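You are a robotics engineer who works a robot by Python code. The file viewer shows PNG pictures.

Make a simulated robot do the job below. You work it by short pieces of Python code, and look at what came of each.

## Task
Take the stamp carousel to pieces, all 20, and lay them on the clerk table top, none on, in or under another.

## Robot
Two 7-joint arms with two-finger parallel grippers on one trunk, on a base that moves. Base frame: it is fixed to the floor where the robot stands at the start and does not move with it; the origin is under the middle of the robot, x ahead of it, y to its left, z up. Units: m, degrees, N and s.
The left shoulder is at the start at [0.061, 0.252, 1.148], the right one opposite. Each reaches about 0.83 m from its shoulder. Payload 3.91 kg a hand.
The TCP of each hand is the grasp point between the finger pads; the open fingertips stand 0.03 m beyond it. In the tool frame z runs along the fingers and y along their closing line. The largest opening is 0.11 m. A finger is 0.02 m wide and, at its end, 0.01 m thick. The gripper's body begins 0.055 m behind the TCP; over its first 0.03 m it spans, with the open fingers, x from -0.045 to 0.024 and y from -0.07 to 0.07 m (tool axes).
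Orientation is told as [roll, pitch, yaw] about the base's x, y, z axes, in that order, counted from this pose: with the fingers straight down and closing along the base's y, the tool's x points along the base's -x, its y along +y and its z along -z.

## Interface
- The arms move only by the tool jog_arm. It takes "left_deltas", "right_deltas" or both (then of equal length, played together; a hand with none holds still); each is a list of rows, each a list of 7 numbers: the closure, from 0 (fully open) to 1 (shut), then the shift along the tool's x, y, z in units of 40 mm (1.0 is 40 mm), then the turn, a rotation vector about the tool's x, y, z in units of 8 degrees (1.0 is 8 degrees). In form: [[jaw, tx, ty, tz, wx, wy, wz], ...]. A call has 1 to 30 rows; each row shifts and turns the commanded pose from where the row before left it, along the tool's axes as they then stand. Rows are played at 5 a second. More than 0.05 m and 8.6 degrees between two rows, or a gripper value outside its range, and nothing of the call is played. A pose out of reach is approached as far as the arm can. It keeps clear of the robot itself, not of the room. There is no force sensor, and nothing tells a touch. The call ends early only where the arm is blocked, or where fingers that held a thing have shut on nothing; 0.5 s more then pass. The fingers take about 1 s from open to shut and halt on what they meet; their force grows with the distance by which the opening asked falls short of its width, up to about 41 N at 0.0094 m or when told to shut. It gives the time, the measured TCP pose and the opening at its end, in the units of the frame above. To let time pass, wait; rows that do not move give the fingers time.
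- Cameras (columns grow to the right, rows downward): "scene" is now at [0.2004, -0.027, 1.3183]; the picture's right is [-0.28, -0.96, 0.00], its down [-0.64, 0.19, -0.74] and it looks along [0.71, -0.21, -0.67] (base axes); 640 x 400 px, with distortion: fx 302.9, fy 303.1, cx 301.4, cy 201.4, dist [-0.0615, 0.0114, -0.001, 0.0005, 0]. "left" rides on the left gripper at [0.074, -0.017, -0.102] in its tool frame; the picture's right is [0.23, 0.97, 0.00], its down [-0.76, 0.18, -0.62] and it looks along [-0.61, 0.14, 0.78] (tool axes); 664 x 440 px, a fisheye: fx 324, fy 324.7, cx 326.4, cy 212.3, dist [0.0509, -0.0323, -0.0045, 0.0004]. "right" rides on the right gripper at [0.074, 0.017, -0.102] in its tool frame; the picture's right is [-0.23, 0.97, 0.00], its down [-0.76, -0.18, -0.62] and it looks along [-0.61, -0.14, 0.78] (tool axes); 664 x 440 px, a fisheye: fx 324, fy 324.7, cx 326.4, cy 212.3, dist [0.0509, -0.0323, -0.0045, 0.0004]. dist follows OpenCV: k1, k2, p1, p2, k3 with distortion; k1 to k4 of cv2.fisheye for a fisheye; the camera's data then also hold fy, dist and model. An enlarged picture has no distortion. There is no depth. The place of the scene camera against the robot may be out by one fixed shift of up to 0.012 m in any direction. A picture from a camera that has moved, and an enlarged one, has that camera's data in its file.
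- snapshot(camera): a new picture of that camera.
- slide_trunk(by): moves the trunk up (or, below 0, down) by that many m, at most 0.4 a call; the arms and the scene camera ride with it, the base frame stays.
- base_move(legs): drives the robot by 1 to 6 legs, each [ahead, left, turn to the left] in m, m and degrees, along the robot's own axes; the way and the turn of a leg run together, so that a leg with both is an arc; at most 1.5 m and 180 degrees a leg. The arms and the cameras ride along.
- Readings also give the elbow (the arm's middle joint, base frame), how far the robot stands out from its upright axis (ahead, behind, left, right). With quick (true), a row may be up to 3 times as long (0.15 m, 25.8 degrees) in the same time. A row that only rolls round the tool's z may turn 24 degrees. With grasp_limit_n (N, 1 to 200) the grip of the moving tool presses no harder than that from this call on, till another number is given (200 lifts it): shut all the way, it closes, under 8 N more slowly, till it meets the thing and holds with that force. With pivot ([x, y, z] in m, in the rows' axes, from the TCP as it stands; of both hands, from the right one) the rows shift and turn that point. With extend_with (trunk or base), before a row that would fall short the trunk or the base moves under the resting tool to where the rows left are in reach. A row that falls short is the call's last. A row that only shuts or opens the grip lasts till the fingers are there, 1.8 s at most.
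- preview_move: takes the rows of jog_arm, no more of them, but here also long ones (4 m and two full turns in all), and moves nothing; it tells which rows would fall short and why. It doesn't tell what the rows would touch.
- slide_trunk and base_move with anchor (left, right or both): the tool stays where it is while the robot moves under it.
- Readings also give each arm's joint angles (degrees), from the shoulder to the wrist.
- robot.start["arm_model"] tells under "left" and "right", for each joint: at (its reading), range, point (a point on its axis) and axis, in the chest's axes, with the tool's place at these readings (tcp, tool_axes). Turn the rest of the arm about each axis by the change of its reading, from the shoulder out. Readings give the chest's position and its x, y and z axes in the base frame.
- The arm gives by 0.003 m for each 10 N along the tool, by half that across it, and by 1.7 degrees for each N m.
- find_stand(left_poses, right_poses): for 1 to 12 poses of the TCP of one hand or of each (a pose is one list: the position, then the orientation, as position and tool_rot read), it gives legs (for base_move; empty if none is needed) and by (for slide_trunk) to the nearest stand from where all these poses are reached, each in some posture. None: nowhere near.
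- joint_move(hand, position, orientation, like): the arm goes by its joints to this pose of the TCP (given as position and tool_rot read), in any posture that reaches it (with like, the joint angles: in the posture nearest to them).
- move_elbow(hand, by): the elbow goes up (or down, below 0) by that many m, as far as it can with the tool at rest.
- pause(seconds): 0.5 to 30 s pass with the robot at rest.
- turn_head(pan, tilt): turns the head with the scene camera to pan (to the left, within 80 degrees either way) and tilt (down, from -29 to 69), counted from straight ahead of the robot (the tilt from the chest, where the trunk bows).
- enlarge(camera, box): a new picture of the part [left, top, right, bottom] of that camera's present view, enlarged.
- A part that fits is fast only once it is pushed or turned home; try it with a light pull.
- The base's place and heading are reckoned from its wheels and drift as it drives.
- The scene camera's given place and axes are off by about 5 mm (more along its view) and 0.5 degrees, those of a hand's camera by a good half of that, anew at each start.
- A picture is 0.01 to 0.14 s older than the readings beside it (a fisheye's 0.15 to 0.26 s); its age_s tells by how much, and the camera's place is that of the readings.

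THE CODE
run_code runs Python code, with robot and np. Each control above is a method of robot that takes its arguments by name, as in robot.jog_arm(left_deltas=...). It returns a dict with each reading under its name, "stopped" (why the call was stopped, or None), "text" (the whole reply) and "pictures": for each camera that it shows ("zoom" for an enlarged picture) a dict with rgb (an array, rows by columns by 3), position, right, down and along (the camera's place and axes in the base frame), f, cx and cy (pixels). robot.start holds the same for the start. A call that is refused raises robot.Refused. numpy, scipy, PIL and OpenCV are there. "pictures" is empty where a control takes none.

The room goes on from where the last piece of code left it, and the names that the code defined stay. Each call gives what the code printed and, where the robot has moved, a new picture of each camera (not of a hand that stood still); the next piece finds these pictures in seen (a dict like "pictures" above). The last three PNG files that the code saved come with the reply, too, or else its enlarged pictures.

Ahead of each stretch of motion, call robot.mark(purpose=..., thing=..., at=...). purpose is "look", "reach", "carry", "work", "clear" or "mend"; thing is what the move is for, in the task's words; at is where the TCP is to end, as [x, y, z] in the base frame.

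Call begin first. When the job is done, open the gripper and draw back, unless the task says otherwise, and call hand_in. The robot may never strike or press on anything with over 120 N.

Request:
begin()

```text
The code runs in /workdir/runs/start0.
time: 0.0
left_position: [0.4292, 0.0539, 1.2548]
left_tool_rot: [-0.1, -0.1, 0.1]
left_grip_width: 0.1099
left_joint angles: [142.0, 16.1, -72.1, 85.3, -64.4, 115.2, -100.8]
left_elbow: [0.3539, 0.3177, 1.2997]
right_position: [0.3496, -0.2528, 1.2403]
right_tool_rot: [0.1, 0.0, 0.0]
right_grip_width: 0.11
right_joint angles: [17.8, 138.9, 40.2, 112.9, -35.9, 90.0, -135.2]
right_elbow: [0.1208, -0.456, 1.4063]
trunk travel left (down, up): [-0.41, 0.104]
robot x, y, heading: [-0.0025, 0.0022, -0.2]
stands out: [0.474, 0.287, 0.389, 0.536]
chest position: [0.0422, -0.0015, 1.1569]
chest axes: [[0.9008, 0.0, -0.4343], [0.0, 1.0, 0.0], [0.4343, 0.0, 0.9008]]
head pan, tilt: [-16.5, 42.2]
at 0 s; pictures: scene, right, left
```

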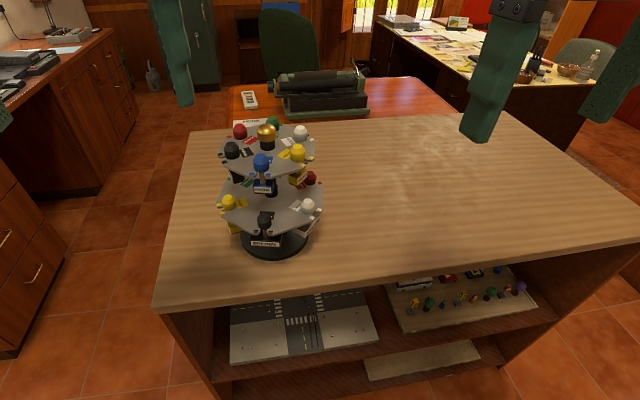

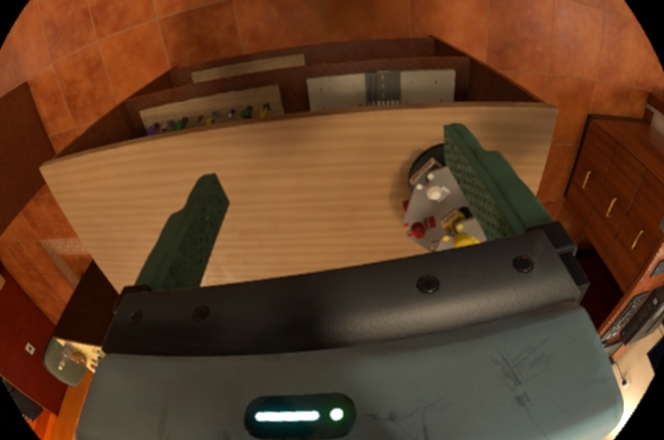

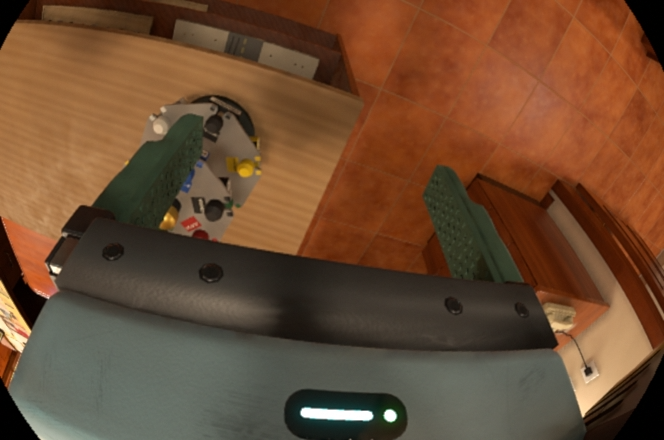

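```python
from PIL import Image
import json
print(robot.start.keys())
for k,v in robot.start['pictures'].items():
    print(k,{a:b for a,b in v.items() if a!='rgb'})
print(json.dumps(robot.start['arm_model'],default=str))
r=robot.enlarge(camera='scene',box=[190,105,350,275])
z1=r['pictures']['zoom']; print(z1['rgb'].shape,{a:b for a,b in z1.items() if a!='rgb'}); print(r['text'])
r=robot.enlarge(camera='scene',box=[215,110,325,200]); z2=r['pictures']['zoom']
r=robot.enlarge(camera='scene',box=[215,170,330,270]); z3=r['pictures']['zoom']
```

```text
dict_keys(['stopped', 'text', 'time', 'left_position', 'left_tool_rot', 'left_grip_width', 'left_joint angles', 'left_elbow', 'right_position', 'right_tool_rot', 'right_grip_width', 'right_joint angles', 'right_elbow', 'trunk travel left (down, up)', 'robot x, y, heading', 'stands out', 'chest position', 'chest axes', 'head pan, tilt', 'pictures', 'arm_model'])
scene {'position': array([ 0.2004, -0.027 ,  1.3183]), 'right': array([-0.2834, -0.959 ,  0.    ]), 'down': array([-0.6442,  0.1904, -0.7408]), 'along': array([ 0.7104, -0.2099, -0.6718]), 'f': 302.9, 'cx': 301.4, 'cy': 201.4, 'fy': 303.1, 'dist': array([-0.0615,  0.0114, -0.001 ,  0.0005,  0.    ]), 'model': 'radial', 'age_s': 0.039}
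right {'position': array([ 0.2776, -0.236 ,  1.3413]), 'right': array([ 0.2281,  0.9736, -0.    ]), 'down': array([ 0.7608, -0.1782,  0.624 ]), 'along': array([ 0.6076, -0.1423, -0.7814]), 'f': 324.0, 'cx': 326.4, 'cy': 212.3, 'fy': 324.7, 'dist': array([ 0.0509, -0.0323, -0.0045,  0.0004]), 'model': 'fisheye', 'age_s': 0.238}
left {'position': array([0.3548, 0.0368, 1.3563]), 'right': array([-0.2274,  0.9737, -0.002 ]), 'down': array([0.7611, 0.179 , 0.6234]), 'along': array([ 0.6074,  0.1403, -0.7819]), 'f': 324.0, 'cx': 326.4, 'cy': 212.3, 'fy': 324.7, 'dist': array([ 0.0509, -0.0323, -0.0045,  0.0004]), 'model': 'fisheye', 'age_s': 0.194}
{"left": {"at": [142.02, 16.06, -72.1, 85.25, -64.35, 115.16, -100.82], "range": [[-66.0, 170.0], [-23.0, 147.0], [-147.0, 147.0], [2.0, 144.0], [-164.0, 164.0], [-115.0, 115.0], [-172.0, 172.0]], "point": [[0.02, 0.182, 0.0], [0.02, 0.252, 0.0], [0.079, 0.2796, 0.0756], [0.2144, 0.3167, 0.264], [0.2292, 0.2399, 0.3307], [0.2227, 0.0543, 0.4264], [0.2466, 0.0542, 0.3768]], "axis": [[0.0, -1.0, 0.0], [-0.7882, 0.0, 0.6154], [-0.5913, -0.2767, -0.7575], [0.8024, -0.2954, -0.5185], [0.031, 0.8884, -0.4581], [0.8845, 0.189, 0.4264], [-0.4344, 0.001, 0.9007]], "slides": [false, false, false, false, false, false, false], "tcp": [0.3053, 0.0541, 0.2552], "tool_axes": [[-0.9007, -0.0013, -0.4344], [-0.0008, 1.0, -0.0015], [0.4344, -0.001, -0.9007]]}, "right": {"at": [17.84, 138.85, 40.21, 112.92, -35.91, 90.02, -135.25], "range": [[-66.0, 170.0], [-23.0, 147.0], [-147.0, 147.0], [2.0, 144.0], [-164.0, 164.0], [-115.0, 115.0], [-172.0, 172.0]], "point": [[0.02, -0.182, 0.0], [0.02, -0.252, 0.0], [-0.003, -0.3177, 0.0716], [-0.0388, -0.4564, 0.2577], [0.0246, -0.3997, 0.3153], [0.1582, -0.2526, 0.3798], [0.1821, -0.2526, 0.3303]], "axis": [[0.0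, -1.0, 0.0], [-0.9519, 0.0, -0.3063], [-0.2306, -0.658, 0.7168], [-0.7685, 0.5751, 0.2806], [0.6396, 0.704, 0.3088], [-0.6341, 0.7102, -0.3058], [0.4343, 0.0, -0.9007]], "slides": [false, false, false, false, false, false, false], "tcp": [0.2408, -0.2526, 0.2087], "tool_axes": [[-0.9007, 0.0, -0.4343], [0.0, 1.0, 0.0], [0.4343, 0.0, -0.9007]]}}
(397, 640, 3) {'position': array([ 0.2004, -0.027 ,  1.3183]), 'right': array([-0.2834, -0.959 ,  0.    ]), 'down': array([-0.6442,  0.1904, -0.7408]), 'along': array([ 0.7104, -0.2099, -0.6718]), 'f': 698.0, 'cx': 393.7, 'cy': 224.9, 'age_s': 0.039}
2.30 times; it has an f, cx and cy of its own
at 0 s; pictures: 002_zoom.png, 003_zoom.png, 004_zoom.png
```

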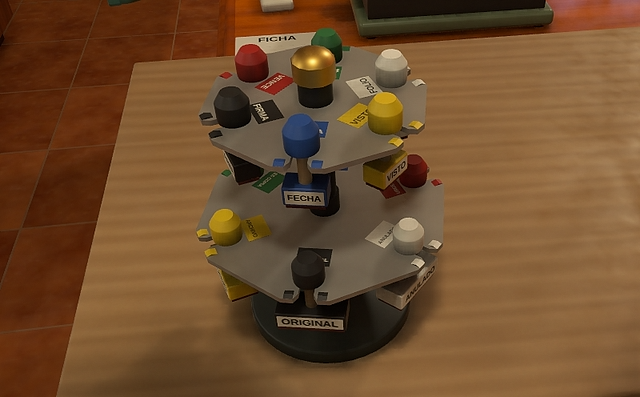

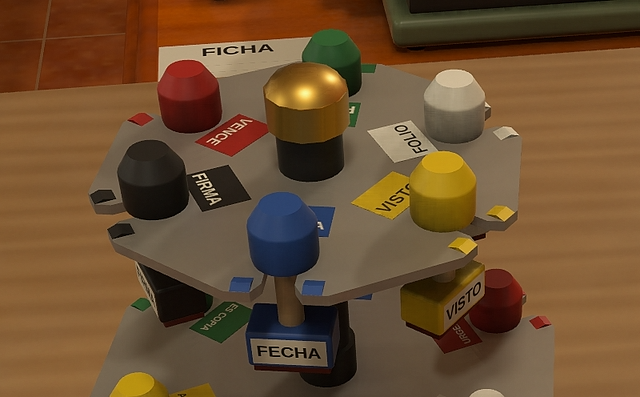

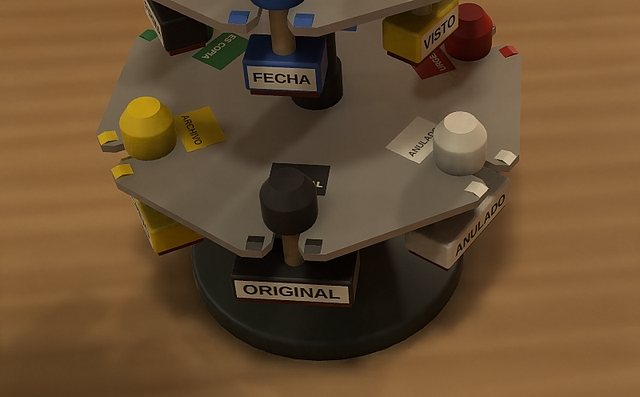

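```python
Z={}
for n,(c,b) in dict(r1=('right',[385,135,515,255]),l1=('left',[130,85,290,245]),s=('scene',[235,115,300,205])).items():
    Z[n]=robot.enlarge(camera=c,box=b)['pictures']['zoom']
```

```text
at 0 s; pictures: 005_zoom.png, 006_zoom.png, 007_zoom.png
```

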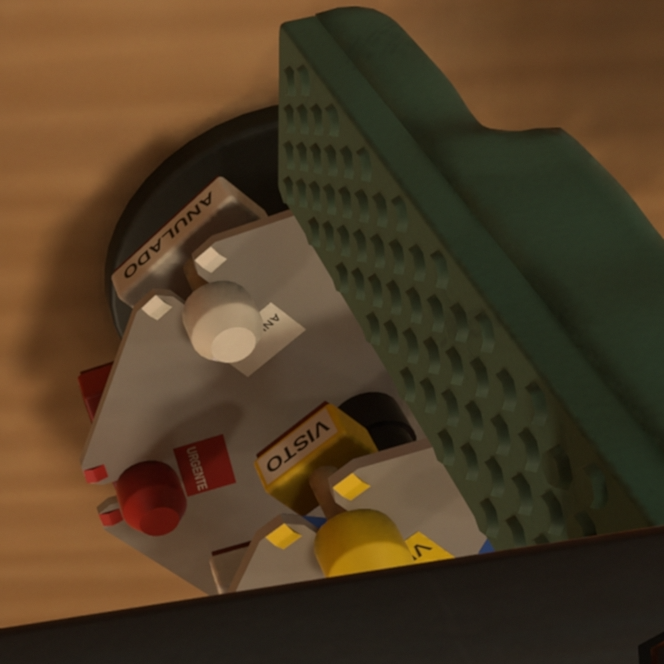

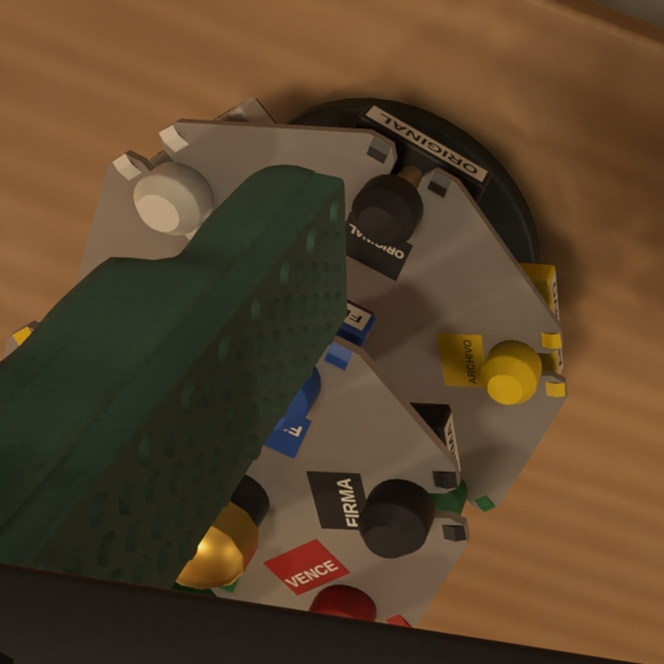

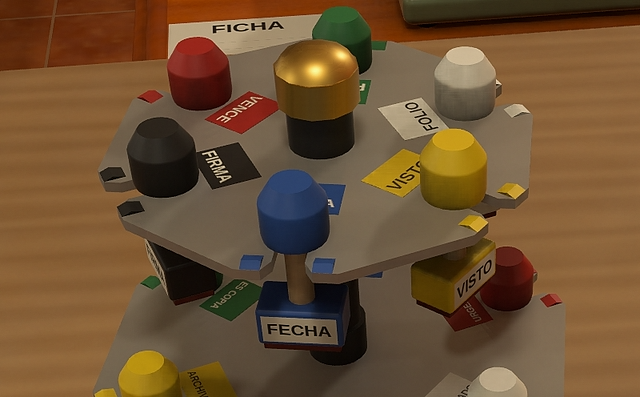

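```python
import cv2
np.set_printoptions(precision=4,suppress=True,linewidth=160)
def ray(p,u,v):
    fx=p['f']; fy=p.get('fy',fx)
    K=np.array([[fx,0,p['cx']],[0,fy,p['cy']],[0,0,1.]])
    pt=np.array([[[u,v]]],float)
    if p.get('model')=='fisheye':
        x,y=cv2.fisheye.undistortPoints(pt,K,np.array(p['dist'],float))[0,0]
    elif p.get('model')=='radial':
        x,y=cv2.undistortPoints(pt,K,np.array(p['dist'],float))[0,0]
    else:
        x,y=(u-p['cx'])/fx,(v-p['cy'])/fy
    d=np.array(p['along'])+x*np.array(p['right'])+y*np.array(p['down'])
    return np.array(p['position'],float),d/np.linalg.norm(d)
def proj(p,P):
    P=np.atleast_2d(np.array(P,float))-np.array(p['position'])
    C=np.stack([P@np.array(p['right']),P@np.array(p['down']),P@np.array(p['along'])],1)
    fx=p['f']; fy=p.get('fy',fx)
    K=np.array([[fx,0,p['cx']],[0,fy,p['cy']],[0,0,1.]])
    if p.get('model')=='fisheye':
        return cv2.fisheye.projectPoints(C[None],np.zeros(3),np.zeros(3),K,np.array(p['dist'],float))[0].reshape(-1,2)
    if p.get('model')=='radial':
        return cv2.projectPoints(C,np.zeros(3),np.zeros(3),K,np.array(p['dist'],float))[0].reshape(-1,2)
    return np.stack([fx*C[:,0]/C[:,2]+p['cx'],fy*C[:,1]/C[:,2]+p['cy']],1)
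def tri(*obs):
    A=np.zeros((3,3));b=np.zeros(3);rs=[]
    for p,u,v in obs:
        o,d=ray(p,u,v);M=np.eye(3)-np.outer(d,d);A+=M;b+=M@o;rs.append((o,M))
    X=np.linalg.solve(A,b)
    return X,np.array([np.linalg.norm(M@(X-o)) for o,M in rs])
def onz(p,u,v,z):
    o,d=ray(p,u,v);return o+d*(z-o[2])/d[2]
S0=robot.start['pictures']
print('white low top',tri((z3,462,123),(Z['r1'],234,342),(Z['l1'],158,212)))
print('yellow low top',tri((z3,142,106),(Z['l1'],505,388)))
print('black low top',tri((z3,287,179),(Z['l1'],375,222)))
print('firma top',tri((Z['s'],156,128),(Z['l1'],386,540)))
print('red low top',tri((Z['s'],511,256),(Z['r1'],163,516)))
print('bump white a',tri((z3,476,188),(Z['r1'],210,259),(Z['l1'],174,139)))
print('bump white b',tri((z3,507,157),(Z['r1'],157,307),(Z['l1'],127,166)))
print('bump blk a',tri((z3,255,242),(Z['l1'],437,184)))
print('bump blk b',tri((z3,313,245),(Z['l1'],378,150)))
print('bump yel a',tri((z3,108,136),(Z['l1'],556,389)))
print('bump yel b',tri((z3,122,170),(Z['l1'],551,340)))
print('bump up yel a',tri((Z['s'],473,222),(Z['r1'],351,486)))
print('bump up yel b',tri((Z['s'],511,190),(Z['r1'],283,536)))
print('bump up blue',tri((Z['s'],252,261),(Z['l1'],338,355)))
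print('bump up blk a',tri((Z['s'],129,207),(Z['l1'],444,479)))
print('bump up blk b',tri((Z['s'],112,173),(Z['l1'],453,532)))
print('table near-left',tri((S0['scene'],152,307),(S0['right'],558,107),(S0['left'],364,99)))
```

```text
white low top (array([ 0.5574, -0.145 ,  0.9831]), array([0.0037, 0.0033, 0.0019]))
yellow low top (array([ 0.5988, -0.0181,  0.9868]), array([0.0028, 0.0028]))
black low top (array([ 0.5417, -0.0686,  0.9838]), array([0.0029, 0.0029]))
firma top (array([ 0.6021, -0.0374,  1.0827]), array([0.002, 0.002]))
red low top (array([ 0.6287, -0.1704,  0.9831]), array([0.0026, 0.0026]))
bump white a (array([ 0.539 , -0.1462,  0.9618]), array([0.0039, 0.0036, 0.0022]))
bump white b (array([ 0.5528, -0.1641,  0.9627]), array([0.004 , 0.0039, 0.0018]))
bump blk a (array([ 0.5321, -0.0521,  0.9622]), array([0.0033, 0.0033]))
bump blk b (array([ 0.5248, -0.074 ,  0.9611]), array([0.003, 0.003]))
bump yel a (array([ 0.6092, -0.0009,  0.9647]), array([0.0027, 0.0027]))
bump yel b (array([ 0.5867, -0.0049,  0.9642]), array([0.003, 0.003]))
bump up yel a (array([ 0.5588, -0.1331,  1.0551]), array([0.002, 0.002]))
bump up yel b (array([ 0.5731, -0.1513,  1.0556]), array([0.0021, 0.0021]))
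bump up blue (array([ 0.5506, -0.0587,  1.0596]), array([0.002, 0.002]))
bump up blk a (array([ 0.5891, -0.0241,  1.0622]), array([0.0024, 0.0024]))
bump up blk b (array([ 0.6116, -0.0203,  1.0622]), array([0.0023, 0.0023]))
table near-left (array([0.5083, 0.1357, 0.8581]), array([0.0057, 0.0054, 0.0048]))
at 0 s; pictures: none, as the robot has not moved
```

```python
s=S0['scene']
zt=0.857
for n,(u,v) in dict(nl=(152,307),fl=(190,131),fr=(505,111),nr_edge=(639,237),r_edge=(639,206),mid=(400,277)).items():
    print(n,onz(s,u,v,zt))
print('right cam',onz(S0['right'],558,107,zt),onz(S0['right'],40,167,zt),onz(S0['right'],300,114,zt))
print('left cam',onz(S0['left'],364,99,zt),onz(S0['left'],297,254,zt),onz(S0['left'],30,21,zt))
a=robot.enlarge(camera='scene',box=[130,90,640,400])['pictures']['zoom']
b=robot.enlarge(camera='scene',box=[245,165,300,215])['pictures']['zoom']
c=robot.enlarge(camera='scene',box=[245,118,290,160])['pictures']['zoom']
```

```text
nl [0.5076 0.1417 0.857 ]
fl [1.0964 0.0677 0.857 ]
fr [ 0.9393 -0.9952  0.857 ]
nr_edge [ 0.3759 -0.8261  0.857 ]
r_edge [ 0.4443 -0.9339  0.857 ]
mid [ 0.4447 -0.2834  0.857 ]
right cam [0.5141 0.1352 0.857 ] [ 0.3813 -0.9201  0.857 ] [ 0.452  -0.3196  0.857 ]
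left cam [0.5051 0.1323 0.857 ] [0.8723 0.0898 0.857 ] [ 0.4242 -0.5185  0.857 ]
at 0 s; pictures: 008_zoom.png, 009_zoom.png, 010_zoom.png
```

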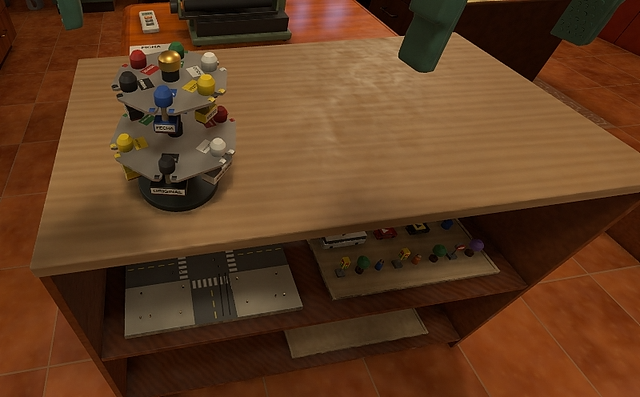

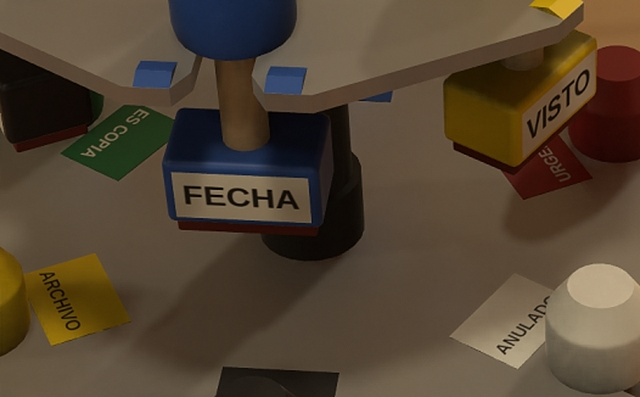

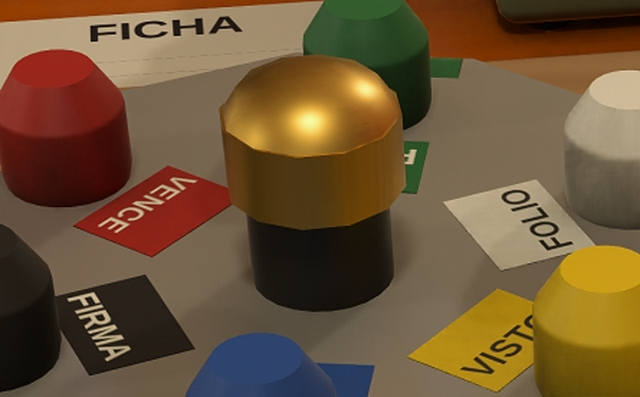

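```python
from scipy.spatial.transform import Rotation as Rot, Slerp
from scipy.optimize import least_squares
R0=np.diag([-1.,1,-1])
def Rm(rpy): return Rot.from_euler('xyz',rpy,degrees=True).as_matrix()@R0
def rpy(R): return Rot.from_matrix(R@R0.T).as_euler('xyz',degrees=True)
AM=robot.start['arm_model']
def fk(h,q):
    m=AM[h];R=np.eye(3);t=np.zeros(3);pts=[]
    for i in range(7):
        p=np.array(m['point'][i]);a=np.array(m['axis'][i]);a=a/np.linalg.norm(a)
        pts.append(R@p+t)
        Ri=Rot.from_rotvec(a*np.radians(q[i]-m['at'][i])).as_matrix()
        t=R@(p-Ri@p)+t;R=R@Ri
    return R@np.array(m['tcp'])+t,R@np.array(m['tool_axes']).T,np.array(pts)
st=robot.start
Cp=np.array(st['chest position']);CR=np.array(st['chest axes']).T
for h in('left','right'):
    p,R,pts=fk(h,st[h+'_joint angles']);print(h,CR@p+Cp,rpy(CR@R));print((CR@pts.T).T+Cp)
C=np.array([0.613,-0.094])
def ring(r,a,z,yaw): return [C[0]+r*np.cos(np.radians(a)),C[1]+r*np.sin(np.radians(a)),z,0,0,yaw]
Rp=[ring(.11,340,1.11,-19),ring(.11,280,1.11,100),ring(.11,220,1.11,40),ring(.13,340,1.0,-19),ring(0,0,1.25,0),[0.7,-0.45,0.9,0,0,0],[0.5,-0.6,0.9,0,0,0]]
Lp=[ring(.11,40,1.11,40),ring(.11,100,1.11,-79),ring(.11,160,1.11,-19),ring(.13,40,1.0,40),[0.78,0.03,0.93,0,0,0]]
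print(robot.find_stand(right_poses=Rp)['text'])
print(robot.find_stand(left_poses=Lp)['text'])
print(robot.find_stand(left_poses=Lp,right_poses=Rp)['text'])
```

```text
left [0.4282 0.053  1.254 ] [-0.0025 -0.0393  0.1129]
[[0.0602 0.1805 1.1482]
 [0.0602 0.2505 1.1482]
 [0.1462 0.2782 1.1907]
 [0.35   0.3154 1.3015]
 [0.3923 0.2386 1.3551]
 [0.428  0.053  1.4441]
 [0.428  0.053  1.3891]]
right [ 0.3499 -0.254   1.2402] [-0.018   0.0254 -0.0623]
[[ 0.0602 -0.1835  1.1482]
 [ 0.0602 -0.2535  1.1482]
 [ 0.0707 -0.3191  1.2227]
 [ 0.1194 -0.4577  1.406 ]
 [ 0.2015 -0.401   1.4303]
 [ 0.3499 -0.2539  1.4302]
 [ 0.3499 -0.2539  1.3752]]
legs: [[0.15, 0.0, 0.0], [0.0, 0.0, 15.0]]
by: 0.0
legs: [[0.15, -0.075, 0.0], [0.0, 0.0, -15.0]]
by: 0.0
legs: [[0.15, -0.075, 0.0]]
by: 0.0
at 0 s; pictures: scene
```

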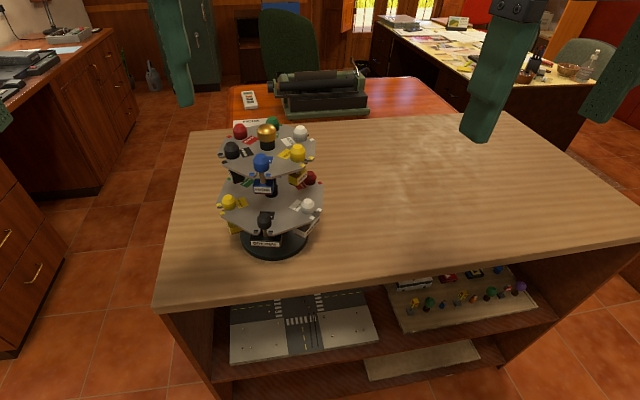

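```python
for u in (300,400,500,600):
    print(onz(S0['right'],u,1,0.2),onz(S0['left'],u,1,0.2))
robot.mark(purpose='look',thing='room between the base and the clerk table',at=list(st['right_position']))
r=robot.turn_head(pan=-16.5,tilt=62)
print(r['text'])
```

```text
[ 0.2933 -0.3276  0.2   ] [ 0.4098 -0.0418  0.2   ]
[ 0.3588 -0.0072  0.2   ] [0.3253 0.2785 0.2   ]
[0.3878 0.3593 0.2   ] [0.1872 0.6238 0.2   ]
[0.3624 0.8701 0.2   ] [-0.0649  1.0749  0.2   ]
time: 1.2
left_position: [0.4292, 0.0539, 1.2549]
left_tool_rot: [-0.1, -0.1, 0.1]
left_grip_width: 0.1099
left_joint angles: [142.0, 16.1, -72.1, 85.3, -64.4, 115.2, -100.8]
left_elbow: [0.3539, 0.3177, 1.2997]
right_position: [0.3496, -0.2528, 1.2403]
right_tool_rot: [0.1, 0.0, 0.0]
right_grip_width: 0.11
right_joint angles: [17.8, 138.9, 40.2, 112.9, -35.9, 90.0, -135.2]
right_elbow: [0.1208, -0.456, 1.4063]
trunk travel left (down, up): [-0.41, 0.104]
robot x, y, heading: [-0.0025, 0.0022, -0.2]
stands out: [0.474, 0.287, 0.389, 0.536]
chest position: [0.0422, -0.0015, 1.1569]
chest axes: [[0.9008, 0.0, -0.4343], [0.0, 1.0, 0.0], [0.4343, 0.0, 0.9008]]
head pan, tilt: [-16.5, 61.9]
at 1 s; pictures: scene
```

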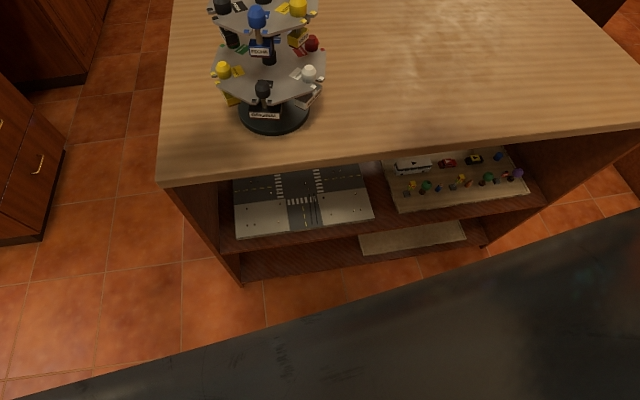

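```python
s1=seen['scene']
print('foot corners',onz(s1,243,287,0),onz(s1,482,250,0))
for u,v in [(0,378),(100,352),(200,326),(300,299),(400,272),(500,245)]:
    print(onz(s1,u,v,0.0),onz(s1,u,v,0.3),onz(s1,u,v,0.7))
def ik(h,P,R,q0,Cp_,CR_):
    rg=np.array(AM[h]['range']);q0=np.clip(q0,rg[:,0]+1,rg[:,1]-1)
    Pc=CR_.T@(np.array(P)-Cp_);Rc=CR_.T@R
    def f(q):
        p,Rr,_=fk(h,q)
        return np.r_[(p-Pc)*1000,Rot.from_matrix(Rr@Rc.T).as_rotvec()*200,(q-q0)*0.01]
    s=least_squares(f,q0,bounds=(rg[:,0],rg[:,1]))
    return s.x,np.linalg.norm(s.fun[:6]),CR_@fk(h,s.x)[2][3]+Cp_
Rz=lambda a:Rot.from_euler('z',a,degrees=True).as_matrix()
Cp2=Rz(-6)@Cp+[0.12,0.035,0];CR2=Rz(-6)@CR
q=np.array(st['right_joint angles'])
for P in [ring(.055,160,1.09,-19),ring(.095,160,1.1,-19),ring(.095,100,1.1,-79),ring(.095,100,1.2,-79),ring(.095,40,1.1,-139),ring(.095,40,1.2,-139),ring(.095,340,1.1,-19),ring(.117,340,1.0,-19),ring(.117,40,1.0,-139),ring(0,0,1.22,-60),[0.7,-0.45,0.93,0,0,-60],[0.5,-0.65,0.93,0,0,-60],[0.62,-0.6,0.93,0,0,-60]]:
    x,e,el=ik('right',P[:3],Rm(P[3:]),q,Cp2,CR2);print(np.round(P,3),np.round(x),round(e,2),el)
ql=np.array(st['left_joint angles'])
for P in [[0.56,0.2,1.0,-55,0,0],[0.56,0.2,1.0,-55,0,10],[0.6,-0.04,0.895,-35,0,10],[0.6,-0.04,0.895,0,45,100]]:
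    x,e,el=ik('left',P[:3],Rm(P[3:]),ql,Cp2,CR2);print(np.round(P,3),np.round(x),round(e,2),el)
```

```text
foot corners [0.5159 0.1369 0.    ] [ 0.3664 -0.9306  0.    ]
[0.4234 1.1292 0.    ] [0.3664 0.8617 0.3   ] [0.2903 0.5051 0.7   ]
[0.418 0.737 0.   ] [0.3622 0.5608 0.3   ] [0.2878 0.3258 0.7   ]
[0.4102 0.3358 0.    ] [0.3562 0.253  0.3   ] [0.2842 0.1424 0.7   ]
[ 0.4011 -0.0802  0.    ] [ 0.3492 -0.0663  0.3   ] [ 0.28   -0.0478  0.7   ]
[ 0.3855 -0.5269  0.    ] [ 0.3373 -0.409   0.3   ] [ 0.2729 -0.2519  0.7   ]
[ 0.3622 -1.0257  0.    ] [ 0.3194 -0.7918  0.3   ] [ 0.2622 -0.4799  0.7   ]
[  0.561  -0.075   1.09    0.      0.    -19.   ] [-45. 147.  90. 110. -72.  86. -89.] 41.01 [ 0.4153 -0.4079  1.2433]
[  0.524  -0.062   1.1     0.      0.    -19.   ] [-42. 147.  90. 115. -69.  85. -84.] 41.21 [ 0.4094 -0.4073  1.259 ]
[  0.597  -0.      1.1     0.      0.    -79.   ] [-46. 147.  90. 110. -74.  74. -29.] 101.69 [ 0.4162 -0.408   1.2404]
[  0.597  -0.      1.2     0.      0.    -79.   ] [-34. 147.  90. 105. -63.  77. -33.] 112.64 [ 0.3911 -0.4053  1.2967]
[   0.686   -0.033    1.1      0.       0.    -139.   ] [-49. 147.  90.  98. -78.  74.  19.] 113.22 [ 0.4208 -0.4084  1.2251]
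[   0.686   -0.033    1.2      0.       0.    -139.   ] [-39. 147.  90.  95. -69.  77.  17.] 126.77 [ 0.4021 -0.4065  1.2758]
[  0.702  -0.126   1.1     0.      0.    -19.   ] [ -49.  147.   90.   89.  -79.   85. -110.] 68.99 [ 0.4208 -0.4085  1.2249]
[  0.723  -0.134   1.      0.      0.    -19.   ] [ -60.  147.   90.   88.  -88.   79. -112.] 68.19 [ 0.4302 -0.4094  1.1686]
[   0.703   -0.019    1.       0.       0.    -139.   ] [-61. 147.  90. 100. -90.  68.  20.] 123.19 [ 0.4305 -0.4095  1.164 ]
[  0.613  -0.094   1.22    0.      0.    -60.   ] [-33. 147.  90.  95. -63.  91. -61.] 65.89 [ 0.3881 -0.405   1.3018]
[  0.7   -0.45   0.93   0.     0.   -60.  ] [ -43.  147.   32.   56.  -46.   66. -122.] 0.0 [ 0.4121 -0.4195  1.2272]
[  0.5   -0.65   0.93   0.     0.   -60.  ] [ -16.  114.   11.   73.  -61.   65. -138.] 0.0 [ 0.2371 -0.5353  1.2341]
[  0.62  -0.6    0.93   0.     0.   -60.  ] [ -40.  133.   24.   53.  -45.   67. -140.] 0.01 [ 0.3535 -0.4811  1.2205]
[  0.56   0.2    1.   -55.     0.     0.  ] [ 102.   76.  -82.  122.  -53.   48. -146.] 0.01 [0.348  0.5795 1.1255]
[  0.56   0.2    1.   -55.     0.    10.  ] [ 106.   79.  -87.  127.  -62.   39. -133.] 0.01 [0.3325 0.5868 1.1335]
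[  0.6    -0.04    0.895 -35.      0.     10.   ] [  95.   26.  -82.  104. -110.   58.  -88.] 0.0 [0.51   0.3676 1.0421]
[  0.6    -0.04    0.895   0.     45.    100.   ] [  74.   25.  -60.  107. -118.   63.   -9.] 0.01 [0.4612 0.368  0.9521]
at 1 s; pictures: none, as the robot has not moved
```

```python
q=np.array([130,25,-72,70,-64,100,-100.])
for P in [ring(.055,220,1.17,-139),ring(.055,160,1.17,-19),ring(.055,160,1.09,-19),ring(.095,160,1.1,-19),ring(.095,100,1.1,-79),ring(.095,100,1.2,-79),ring(.095,40,1.1,-139),ring(.095,40,1.2,-139),ring(.095,340,1.1,-19),ring(.117,340,1.0,-19),ring(.117,40,1.0,-139),ring(0,0,1.22,-60),[0.7,-0.45,0.93,0,0,-60],[0.5,-0.65,0.93,0,0,-60],[0.62,-0.6,0.93,0,0,-60]]:
    x,e,el=ik('right',P[:3],Rm(P[3:]),q,Cp2,CR2);print(np.round(P,3),np.round(x),round(e,2),el)
```

```text
[   0.571   -0.129    1.17     0.       0.    -139.   ] [148.  28. -96.  95. -61.  97.  20.] 0.0 [ 0.3998 -0.3812  1.3096]
[  0.561  -0.075   1.17    0.      0.    -19.   ] [136.  21. -79.  93. -69. 106. -89.] 0.0 [ 0.4428 -0.3436  1.2642]
[  0.561  -0.075   1.09    0.      0.    -19.   ] [128.  23. -83. 101. -76. 100. -87.] 0.0 [ 0.4505 -0.3573  1.2218]
[  0.524  -0.062   1.1     0.      0.    -19.   ] [130.  23. -81. 107. -73.  99. -80.] 0.0 [ 0.4487 -0.3553  1.2323]
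[  0.597  -0.      1.1     0.      0.    -79.   ] [134.   9. -89.  84. -72.  95. -31.] 0.0 [ 0.4661 -0.2776  1.2527]
[  0.597  -0.      1.2     0.      0.    -79.   ] [144.   6. -86.  72. -65. 104. -36.] 0.0 [ 0.4463 -0.2565  1.3056]
[   0.686   -0.033    1.1      0.       0.    -139.   ] [133.   4. -94.  61. -73.  96.  10.] 0.0 [ 0.4711 -0.2506  1.248 ]
[   0.686   -0.033    1.2      0.       0.    -139.   ] [142.  -2. -91.  45. -70. 107.   2.] 0.0 [ 0.4547 -0.2126  1.2922]
[  0.702  -0.126   1.1     0.      0.    -19.   ] [ 129.   15.  -87.   64.  -81.  102. -117.] 0.0 [ 0.4659 -0.3138  1.2243]
[  0.723  -0.134   1.      0.      0.    -19.   ] [ 120.   15.  -91.   63.  -86.   92. -119.] 0.0 [ 0.4736 -0.3153  1.1747]
[   0.703   -0.019    1.       0.       0.    -139.   ] [123.   2. -95.  59. -81.  90.  10.] 0.0 [ 0.485  -0.2375  1.1871]
[  0.613  -0.094   1.22    0.      0.    -60.   ] [142.  17. -83.  75. -68. 110. -62.] 0.0 [ 0.4365 -0.3204  1.2967]
[  0.7   -0.45   0.93   0.     0.   -60.  ] [ 114.   44.  -92.   56.  -90.   87. -113.] 0.0 [ 0.392  -0.4571  1.138 ]
[  0.5   -0.65   0.93   0.     0.   -60.  ] [ 111.   80.  -90.   73.  -90.   86. -133.] 0.0 [ 0.2078 -0.553   1.1417]
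[  0.62  -0.6    0.93   0.     0.   -60.  ] [ 113.   58.  -91.   53.  -89.   87. -131.] 0.0 [ 0.3254 -0.5097  1.138 ]
at 1 s; pictures: none, as the robot has not moved
```

```python
def show(r):
    global last
    last=r
    print({k:r[k] for k in ['time','stopped','left_position','left_tool_rot','left_grip_width','right_position','right_tool_rot','right_grip_width','left_joint angles','right_joint angles'] if k in r})
robot.mark(purpose='reach',thing='stamp carousel',at=[0.445,-0.255,1.24])
r=robot.base_move(legs=[[0.118,0.04,-6]])
print(r['text'])
r=robot.turn_head(pan=-22,tilt=44)
show(r)
```

```text
time: 2.3
left_position: [0.5582, 0.046, 1.2522]
left_tool_rot: [-0.1, 0.3, -5.8]
left_grip_width: 0.1099
left_joint angles: [142.0, 16.0, -72.1, 85.2, -64.3, 115.2, -100.9]
left_elbow: [0.5016, 0.3157, 1.2992]
right_position: [0.4493, -0.2507, 1.2389]
right_tool_rot: [0.0, 0.3, -5.7]
right_grip_width: 0.11
right_joint angles: [17.8, 138.9, 40.2, 112.9, -35.9, 90.1, -135.3]
right_elbow: [0.1944, -0.4323, 1.4038]
trunk travel left (down, up): [-0.41, 0.104]
robot x, y, heading: [0.1171, 0.0316, -6.1]
stands out: [0.48, 0.284, 0.39, 0.535]
chest position: [0.1692, 0.0306, 1.1559]
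chest axes: [[0.8943, -0.0907, -0.4381], [0.1006, 0.9949, -0.0007], [0.436, -0.0435, 0.8989]]
head pan, tilt: [-16.4, 61.9]
{'time': 3.5, 'stopped': None, 'left_position': [0.5536, 0.0452, 1.2552], 'left_tool_rot': [-0.1, 0.0, -5.7], 'left_grip_width': 0.1099, 'right_position': [0.4434, -0.2524, 1.2392], 'right_tool_rot': [0.0, 0.0, -5.6], 'right_grip_width': 0.11, 'left_joint angles': [142.0, 16.1, -72.1, 85.2, -64.4, 115.2, -100.8], 'right_joint angles': [17.8, 138.9, 40.2, 112.9, -35.9, 90.0, -135.3]}
at 4 s; pictures: scene, right, left
```

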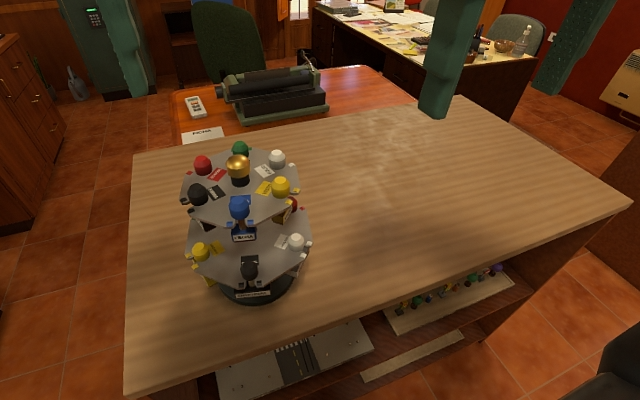

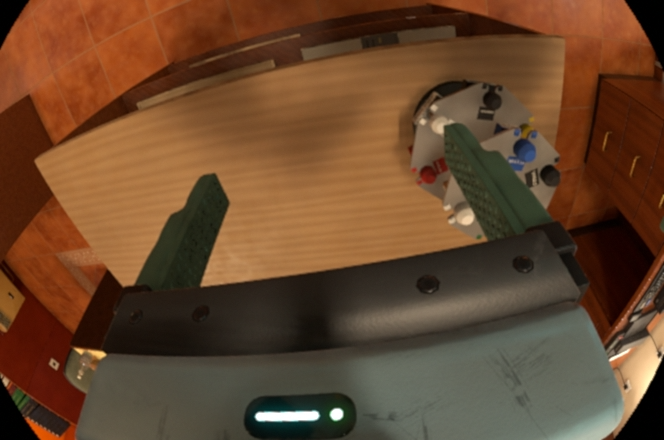

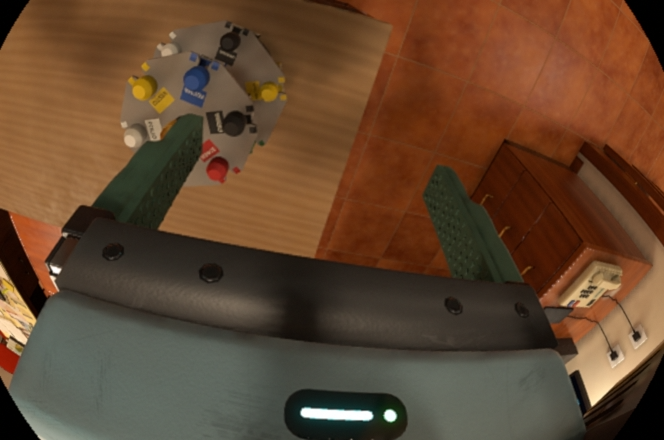

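```python
S1=dict(seen); print(last['text'])
def zoom(c,b): return robot.enlarge(camera=c,box=[int(round(x)) for x in b])['pictures']['zoom']
A_s=zoom('scene',[170,135,320,235]);A_l=zoom('left',[115,15,295,195]);A_r=zoom('right',[400,70,570,240])
```

```text
time: 3.5
left_position: [0.5536, 0.0452, 1.2552]
left_tool_rot: [-0.1, 0.0, -5.7]
left_grip_width: 0.1099
left_joint angles: [142.0, 16.1, -72.1, 85.2, -64.4, 115.2, -100.8]
left_elbow: [0.5016, 0.3157, 1.2992]
right_position: [0.4434, -0.2524, 1.2392]
right_tool_rot: [0.0, 0.0, -5.6]
right_grip_width: 0.11
right_joint angles: [17.8, 138.9, 40.2, 112.9, -35.9, 90.0, -135.3]
right_elbow: [0.1944, -0.4323, 1.4038]
trunk travel left (down, up): [-0.41, 0.104]
robot x, y, heading: [0.1172, 0.0312, -6.0]
stands out: [0.474, 0.287, 0.389, 0.536]
chest position: [0.1629, 0.0287, 1.1571]
chest axes: [[0.8964, -0.0901, -0.434], [0.1, 0.995, 0.0001], [0.4318, -0.0434, 0.9009]]
head pan, tilt: [-22.0, 44.1]
at 4 s; pictures: 020_zoom.png, 021_zoom.png, 022_zoom.png
```

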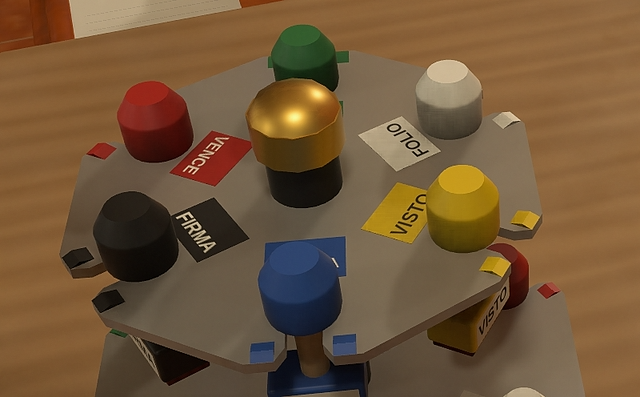

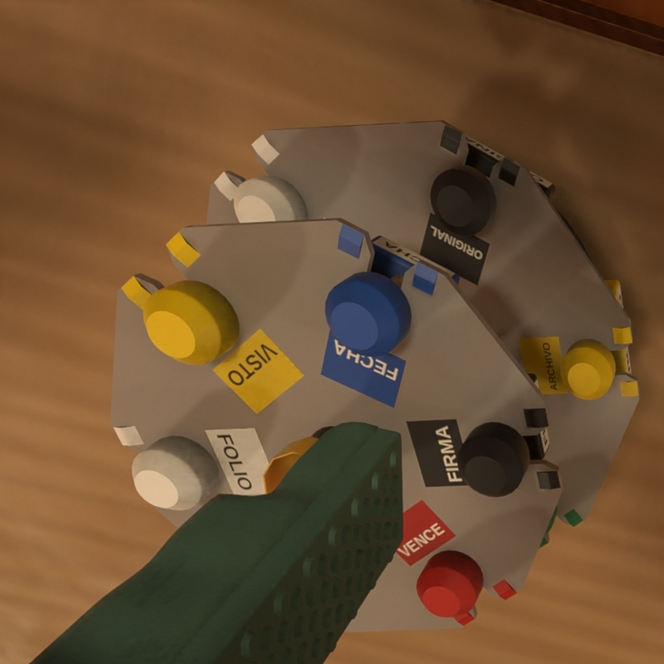

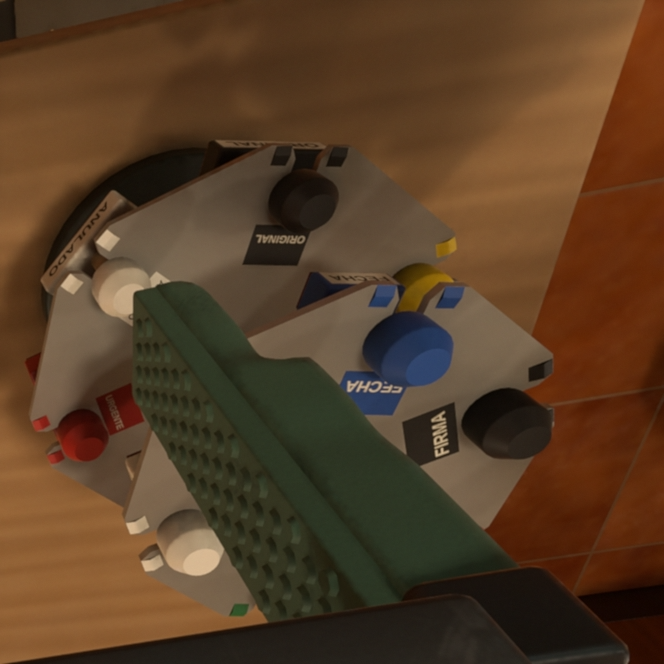

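```python
A_s2=zoom('scene',[170,212,325,310])
F={
'blue':dict(l=(354,327),r=(427,366),s=(294,259)),
'black':dict(l=(490,476),r=(533,436),s=(124,206)),
'white':dict(l=(155,487),r=(205,560),s=(449,71)),
'yellow':dict(l=(170,333),s=(461,179)),
'red':dict(l=(446,600),s=(147,94)),
'bb_a':dict(l=(424,279),r=(452,296),s=(262,351)),
'bb_b':dict(l=(350,240),r=(384,296),s=(345,343)),
'bk_a':dict(l=(536,419),r=(541,371),s=(107,300)),
'bw_a':dict(l=(128,436),r=(138,525),s=(507,119)),
'firma_c1':dict(l=(407,421),r=(402,418),s=(249,236)),
'firma_c2':dict(l=(417,487),r=(413,465),s=(217,198)),
'firma_c3':dict(l=(456,419),r=(455,402),s=(198,261)),
'fecha_c1':dict(l=(394,406),r=(393,415),s=(264,242)),
'fecha_c2':dict(l=(321,374),s=(345,236)),
'visto_c1':dict(l=(304,374),s=(361,228)),
'visto_c2':dict(l=(257,413),s=(398,182)),
'folio_c1':dict(l=(255,429),s=(404,170)),
'vence_c1':dict(l=(424,501),s=(222,185)),
'lo_black':dict(l=(454,207),r=(316,209)),
'lo_bw':dict(l=(265,149),r=(108,240)),
'orig_c1':dict(l=(480,283),r=(298,265)),
}
PP=dict(l=A_l,r=A_r,s=A_s)
for n,o in F.items():
    out=[n]
    for pr in ('lr','ls','rs'):
        if all(k in o for k in pr):
            X,e=tri(*[(PP[k],*o[k]) for k in pr]);out.append((pr,X,round(e[0]*2000,1)))
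    print(*out)
```

```text
blue ('lr', array([ 0.5667, -0.0743,  1.0805]), np.float64(0.7)) ('ls', array([ 0.5678, -0.074 ,  1.0758]), np.float64(4.5)) ('rs', array([ 0.569 , -0.0718,  1.0749]), np.float64(2.5))
black ('lr', array([ 0.61  , -0.0356,  1.0796]), np.float64(2.0)) ('ls', array([ 0.6111, -0.0349,  1.078 ]), np.float64(3.1)) ('rs', array([ 0.6112, -0.0336,  1.0769]), np.float64(0.2))
white ('lr', array([ 0.628 , -0.1486,  1.0829]), np.float64(1.1)) ('ls', array([ 0.6315, -0.1519,  1.0766]), np.float64(2.4)) ('rs', array([ 0.6275, -0.1486,  1.0806]), np.float64(3.1))
yellow ('ls', array([ 0.5773, -0.1317,  1.0762]), np.float64(3.3))
red ('ls', array([ 0.6641, -0.0549,  1.0783]), np.float64(1.8))
bb_a ('lr', array([ 0.5552, -0.0578,  1.0614]), np.float64(0.5)) ('ls', array([ 0.556 , -0.0572,  1.056 ]), np.float64(4.8)) ('rs', array([ 0.5574, -0.0548,  1.055 ]), np.float64(2.9))
bb_b ('lr', array([ 0.5472, -0.0795,  1.0616]), np.float64(0.3)) ('ls', array([ 0.5478, -0.0796,  1.0556]), np.float64(4.1)) ('rs', array([ 0.5492, -0.0774,  1.0555]), np.float64(3.7))
bk_a ('lr', array([ 0.5964, -0.0238,  1.0607]), np.float64(0.0)) ('ls', array([ 0.5969, -0.022 ,  1.0571]), np.float64(5.1)) ('rs', array([ 0.6008, -0.0194,  1.0536]), np.float64(2.1))
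bw_a ('lr', array([ 0.6209, -0.1669,  1.0615]), np.float64(0.9)) ('ls', array([ 0.6243, -0.1705,  1.0543]), np.float64(2.9)) ('rs', array([ 0.6211, -0.1668,  1.0582]), np.float64(3.6))
firma_c1 ('lr', array([ 0.6029, -0.0688,  1.0598]), np.float64(1.3)) ('ls', array([ 0.6039, -0.0682,  1.0574]), np.float64(3.4)) ('rs', array([ 0.6048, -0.0668,  1.056 ]), np.float64(0.7))
firma_c2 ('lr', array([ 0.6241, -0.0657,  1.0646]), np.float64(3.5)) ('ls', array([ 0.6284, -0.0659,  1.0571]), np.float64(6.4)) ('rs', array([ 0.6264, -0.0626,  1.0581]), np.float64(2.2))
firma_c3 ('lr', array([ 0.6   , -0.0516,  1.061 ]), np.float64(0.0)) ('ls', array([ 0.601 , -0.0508,  1.0567]), np.float64(4.0)) ('rs', array([ 0.6032, -0.0489,  1.0553]), np.float64(2.5))
fecha_c1 ('lr', array([ 0.5984, -0.0726,  1.061 ]), np.float64(0.4)) ('ls', array([ 0.5988, -0.0717,  1.0576]), np.float64(3.9)) ('rs', array([ 0.6019, -0.0702,  1.0552]), np.float64(2.4))
fecha_c2 ('ls', array([ 0.5917, -0.0961,  1.0555]), np.float64(3.8))
visto_c1 ('ls', array([ 0.5923, -0.1019,  1.0559]), np.float64(3.5))
visto_c2 ('ls', array([ 0.6089, -0.1216,  1.0552]), np.float64(3.1))
folio_c1 ('ls', array([ 0.6168, -0.1262,  1.0521]), np.float64(1.4))
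vence_c1 ('ls', array([ 0.6368, -0.0677,  1.0534]), np.float64(1.5))
lo_black ('lr', array([ 0.5474, -0.0678,  0.9854]), np.float64(1.1))
lo_bw ('lr', array([ 0.5412, -0.144 ,  0.9666]), np.float64(0.0))
orig_c1 ('lr', array([ 0.5794, -0.0654,  0.9654]), np.float64(1.2))
at 4 s; pictures: 023_zoom.png
```

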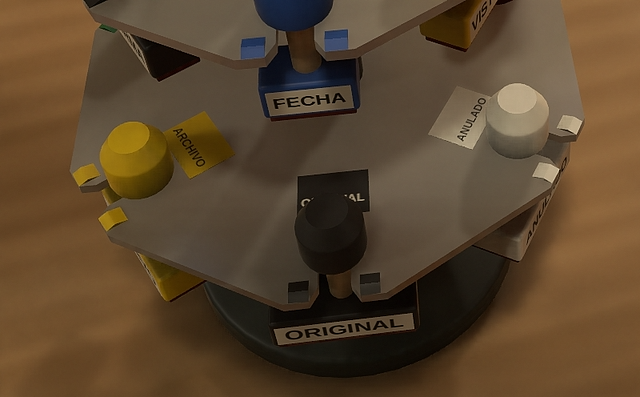

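```python
from scipy.ndimage import gaussian_filter1d
JAW={'left':0.0,'right':0.0}
def cl(w): return float(np.clip(1-w/0.11,0,1))
def cur(h): return np.array(last[h+'_position'],float),Rm(last[h+'_tool_rot'])
def poses_to_rows(p0,R_0,seq):
    rows=[];p,R=p0,R_0
    for P,Q,j in seq:
        t=R.T@(P-p)/0.04;w=np.degrees(Rot.from_matrix(R.T@Q).as_rotvec())/8
        rows.append([float(j)]+[float(x) for x in t]+[float(x) for x in w]);p,R=P,Q
    return rows
def plan(h,wps,acc=0.45,wmax=41.,start=None):
    """wps: dict(p, R(optional), j(optional), v (speed on the leg to it), r (corner radius at it))"""
    p0,R_0=start or cur(h)
    P=[p0];Rs=[R_0];J=[JAW[h]];V=[];rad=[0]
    for w in wps:
        P.append(np.array(w.get('p',P[-1]),float));Rs.append(w.get('R',Rs[-1]));J.append(w.get('j',J[-1]));V.append(w.get('v',0.23));rad.append(w.get('r',0.0))
    P=np.array(P);n=len(wps);L=np.maximum(np.linalg.norm(np.diff(P,axis=0),axis=1),1e-5)
    cum=np.r_[0,np.cumsum(L)]
    ki=[i for i in range(n+1) if Rs[i] is not None]
    sl=Slerp(cum[ki],Rot.from_matrix(np.array([Rs[i] for i in ki])))
    s=np.unique(np.concatenate([np.linspace(cum[i],cum[i+1],200) for i in range(n)]))
    X=np.stack([np.interp(s,cum,P[:,k]) for k in range(3)],1)
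    vl=np.array(V)[np.clip(np.searchsorted(cum,s,side='right')-1,0,n-1)].astype(float)
    for i in range(1,n):
        a=min(rad[i],L[i-1]*(0.5 if i>1 else 0.95),L[i]*(0.5 if i<n-1 else 0.95))
        d0=(P[i]-P[i-1])/L[i-1];d1=(P[i+1]-P[i])/L[i];bend=np.linalg.norm(d1-d0)
        if a>0:
            m=np.abs(s-cum[i])<=a;t=((s[m]-cum[i]+a)/(2*a))[:,None]
            X[m]=(1-t)**2*(P[i]-a*d0)+2*t*(1-t)*P[i]+t**2*(P[i]+a*d1)
            vl[m]=np.minimum(vl[m],np.sqrt(2*a*acc*1.3/max(bend,1e-3)))
        elif bend>0.3: vl[np.argmin(abs(s-cum[i]))]=0.004
    RR=sl(s);ds=np.diff(s)
    da=np.degrees((RR[:-1].inv()*RR[1:]).magnitude())
    vl[:-1]=np.minimum(vl[:-1],wmax*ds/np.maximum(da,1e-9));vl[1:]=np.minimum(vl[1:],wmax*ds/np.maximum(da,1e-9))
    vl[0]=min(vl[0],0.01);vl[-1]=min(vl[-1],0.005)
    for i in range(len(s)-1): vl[i+1]=min(vl[i+1],np.sqrt(vl[i]**2+2*acc*ds[i]))
    for i in range(len(s)-2,-1,-1): vl[i]=min(vl[i],np.sqrt(vl[i+1]**2+2*acc*ds[i]))
    T=np.r_[0,np.cumsum(2*ds/(vl[1:]+vl[:-1]))]
    N=max(1,int(np.ceil(T[-1]/0.2)));ss=np.clip(np.interp(np.linspace(0,T[-1],N+1)[1:],T,s),0,cum[-1])
    seq=[(np.array([np.interp(x,s,X[:,k]) for k in range(3)]),sl(x).as_matrix(),np.interp(x,cum,J)) for x in ss]
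    return poses_to_rows(p0,R_0,seq),seq
def play(h,rows,**kw):
    global last
    for i in range(0,len(rows),30):
        r=robot.jog_arm(**{h+'_deltas':rows[i:i+30]},**kw);last=r
        JAW[h]=rows[min(i+29,len(rows)-1)][0]
        if r['stopped']:
            print(r['text']);raise RuntimeError('stopped: '+str(r['stopped']))
    print(h,len(rows),'rows t',r['time'],r[h+'_position'],r[h+'_tool_rot'],'w',r[h+'_grip_width'],r[h+'_joint angles'])
    return r
def go(h,wps,**kw): return play(h,plan(h,wps)[0],**kw)
def prev(h,wps):
    rows=plan(h,wps)[0];t=robot.preview_move(**{h+'_deltas':rows[:30]});print(len(rows),t['text']);return t
def grip(h,j,**kw): return play(h,[[j,0,0,0,0,0,0]],**kw)
C=np.array([0.619,-0.092])
def u2(a): return np.array([np.cos(np.radians(a)),np.sin(np.radians(a)),0])
Cp2=np.array(last['chest position']);CR2=np.array(last['chest axes']).T
PL=np.r_[C,1.04]+0.30*u2(95);RL=Rm([0,97,95])
print(PL,RL[:,2],RL[:,0],ik('left',PL,RL,np.array([74,25,-60,107,-118,63,-9.]),Cp2,CR2))
wl=[dict(p=[0.575,0.19,1.2],R=None,r=0.08),dict(p=PL,R=RL)]
t=prev('left',wl);print({k:v for k,v in t.items() if k!='pictures'})
q=np.array(last['left_joint angles'])
for P,Q,j in plan('left',wl)[1]:
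    q,e,el=ik('left',P,Q,q,Cp2,CR2);print(P,np.round(q),round(e,1),el)
```

```text
[0.5929 0.2069 1.04  ] [ 0.0865 -0.9888  0.1219] [-0.0106  0.1214  0.9925] (array([ 38.0638,  22.3997,  11.2827, 111.535 , -65.7956,  78.8453, -54.1203]), np.float64(0.003327331852962739), array([0.3128, 0.3998, 0.8563]))
17 every row is in reach
{'stopped': None, 'text': 'every row is in reach', 'every row is in reach': ''}
[0.5551 0.0552 1.2514] [141.  19. -72.  86. -62. 114. -99.] 0.0 [0.5023 0.3288 1.2943]
[0.5578 0.0735 1.2444] [138.  24. -70.  88. -59. 111. -96.] 0.0 [0.5039 0.356  1.2781]
[0.5605 0.0919 1.2374] [135.  29. -69.  90. -56. 108. -93.] 0.0 [0.5025 0.3832 1.2609]
[0.5632 0.1103 1.2304] [132.  34. -68.  92. -53. 105. -90.] 0.0 [0.4979 0.4099 1.2432]
[0.5659 0.1282 1.223 ] [129.  38. -67.  93. -50. 102. -88.] 0.0 [0.4904 0.4355 1.2251]
[0.5686 0.1442 1.2141] [126.  43. -66.  95. -47.  98. -87.] 0.0 [0.4804 0.4592 1.2068]
[0.5711 0.1581 1.2037] [122.  48. -65.  97. -44.  94. -85.] 0.0 [0.4682 0.4809 1.1888]
[0.5736 0.17   1.1917] [118.  52. -64.  98. -41.  89. -85.] 0.0 [0.4539 0.5006 1.1715]
[0.5761 0.1799 1.1781] [114.  56. -64. 100. -38.  84. -85.] 0.0 [0.438  0.5181 1.1554]
[0.5785 0.1878 1.163 ] [109.  60. -64. 102. -34.  79. -85.] 0.0 [0.421  0.5334 1.141 ]
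[0.5808 0.1936 1.1463] [104.  64. -64. 104. -31.  73. -86.] 0.0 [0.4038 0.5463 1.1283]
[0.583  0.1974 1.128 ] [ 99.  67. -64. 106. -27.  67. -89.] 0.0 [0.3873 0.5567 1.1173]
[0.5852 0.1996 1.1085] [ 94.  69. -64. 108. -22.  61. -92.] 0.0 [0.3723 0.5646 1.1075]
[0.5874 0.2017 1.0889] [ 88.  71. -64. 109. -16.  56. -96.] 0.0 [0.3591 0.5705 1.0986]
[0.5896 0.2038 1.0692] [  82.   73.  -64.  110.   -9.   51. -101.] 0.0 [0.3478 0.5745 1.0898]
[0.5918 0.2058 1.0497] [  76.   73.  -63.  111.   -1.   47. -107.] 0.0 [0.3384 0.5768 1.0803]
[0.5929 0.2069 1.04  ] [  72.   73.  -63.  112.    3.   45. -111.] 0.0 [0.3343 0.5773 1.0751]
at 4 s; pictures: scene
```

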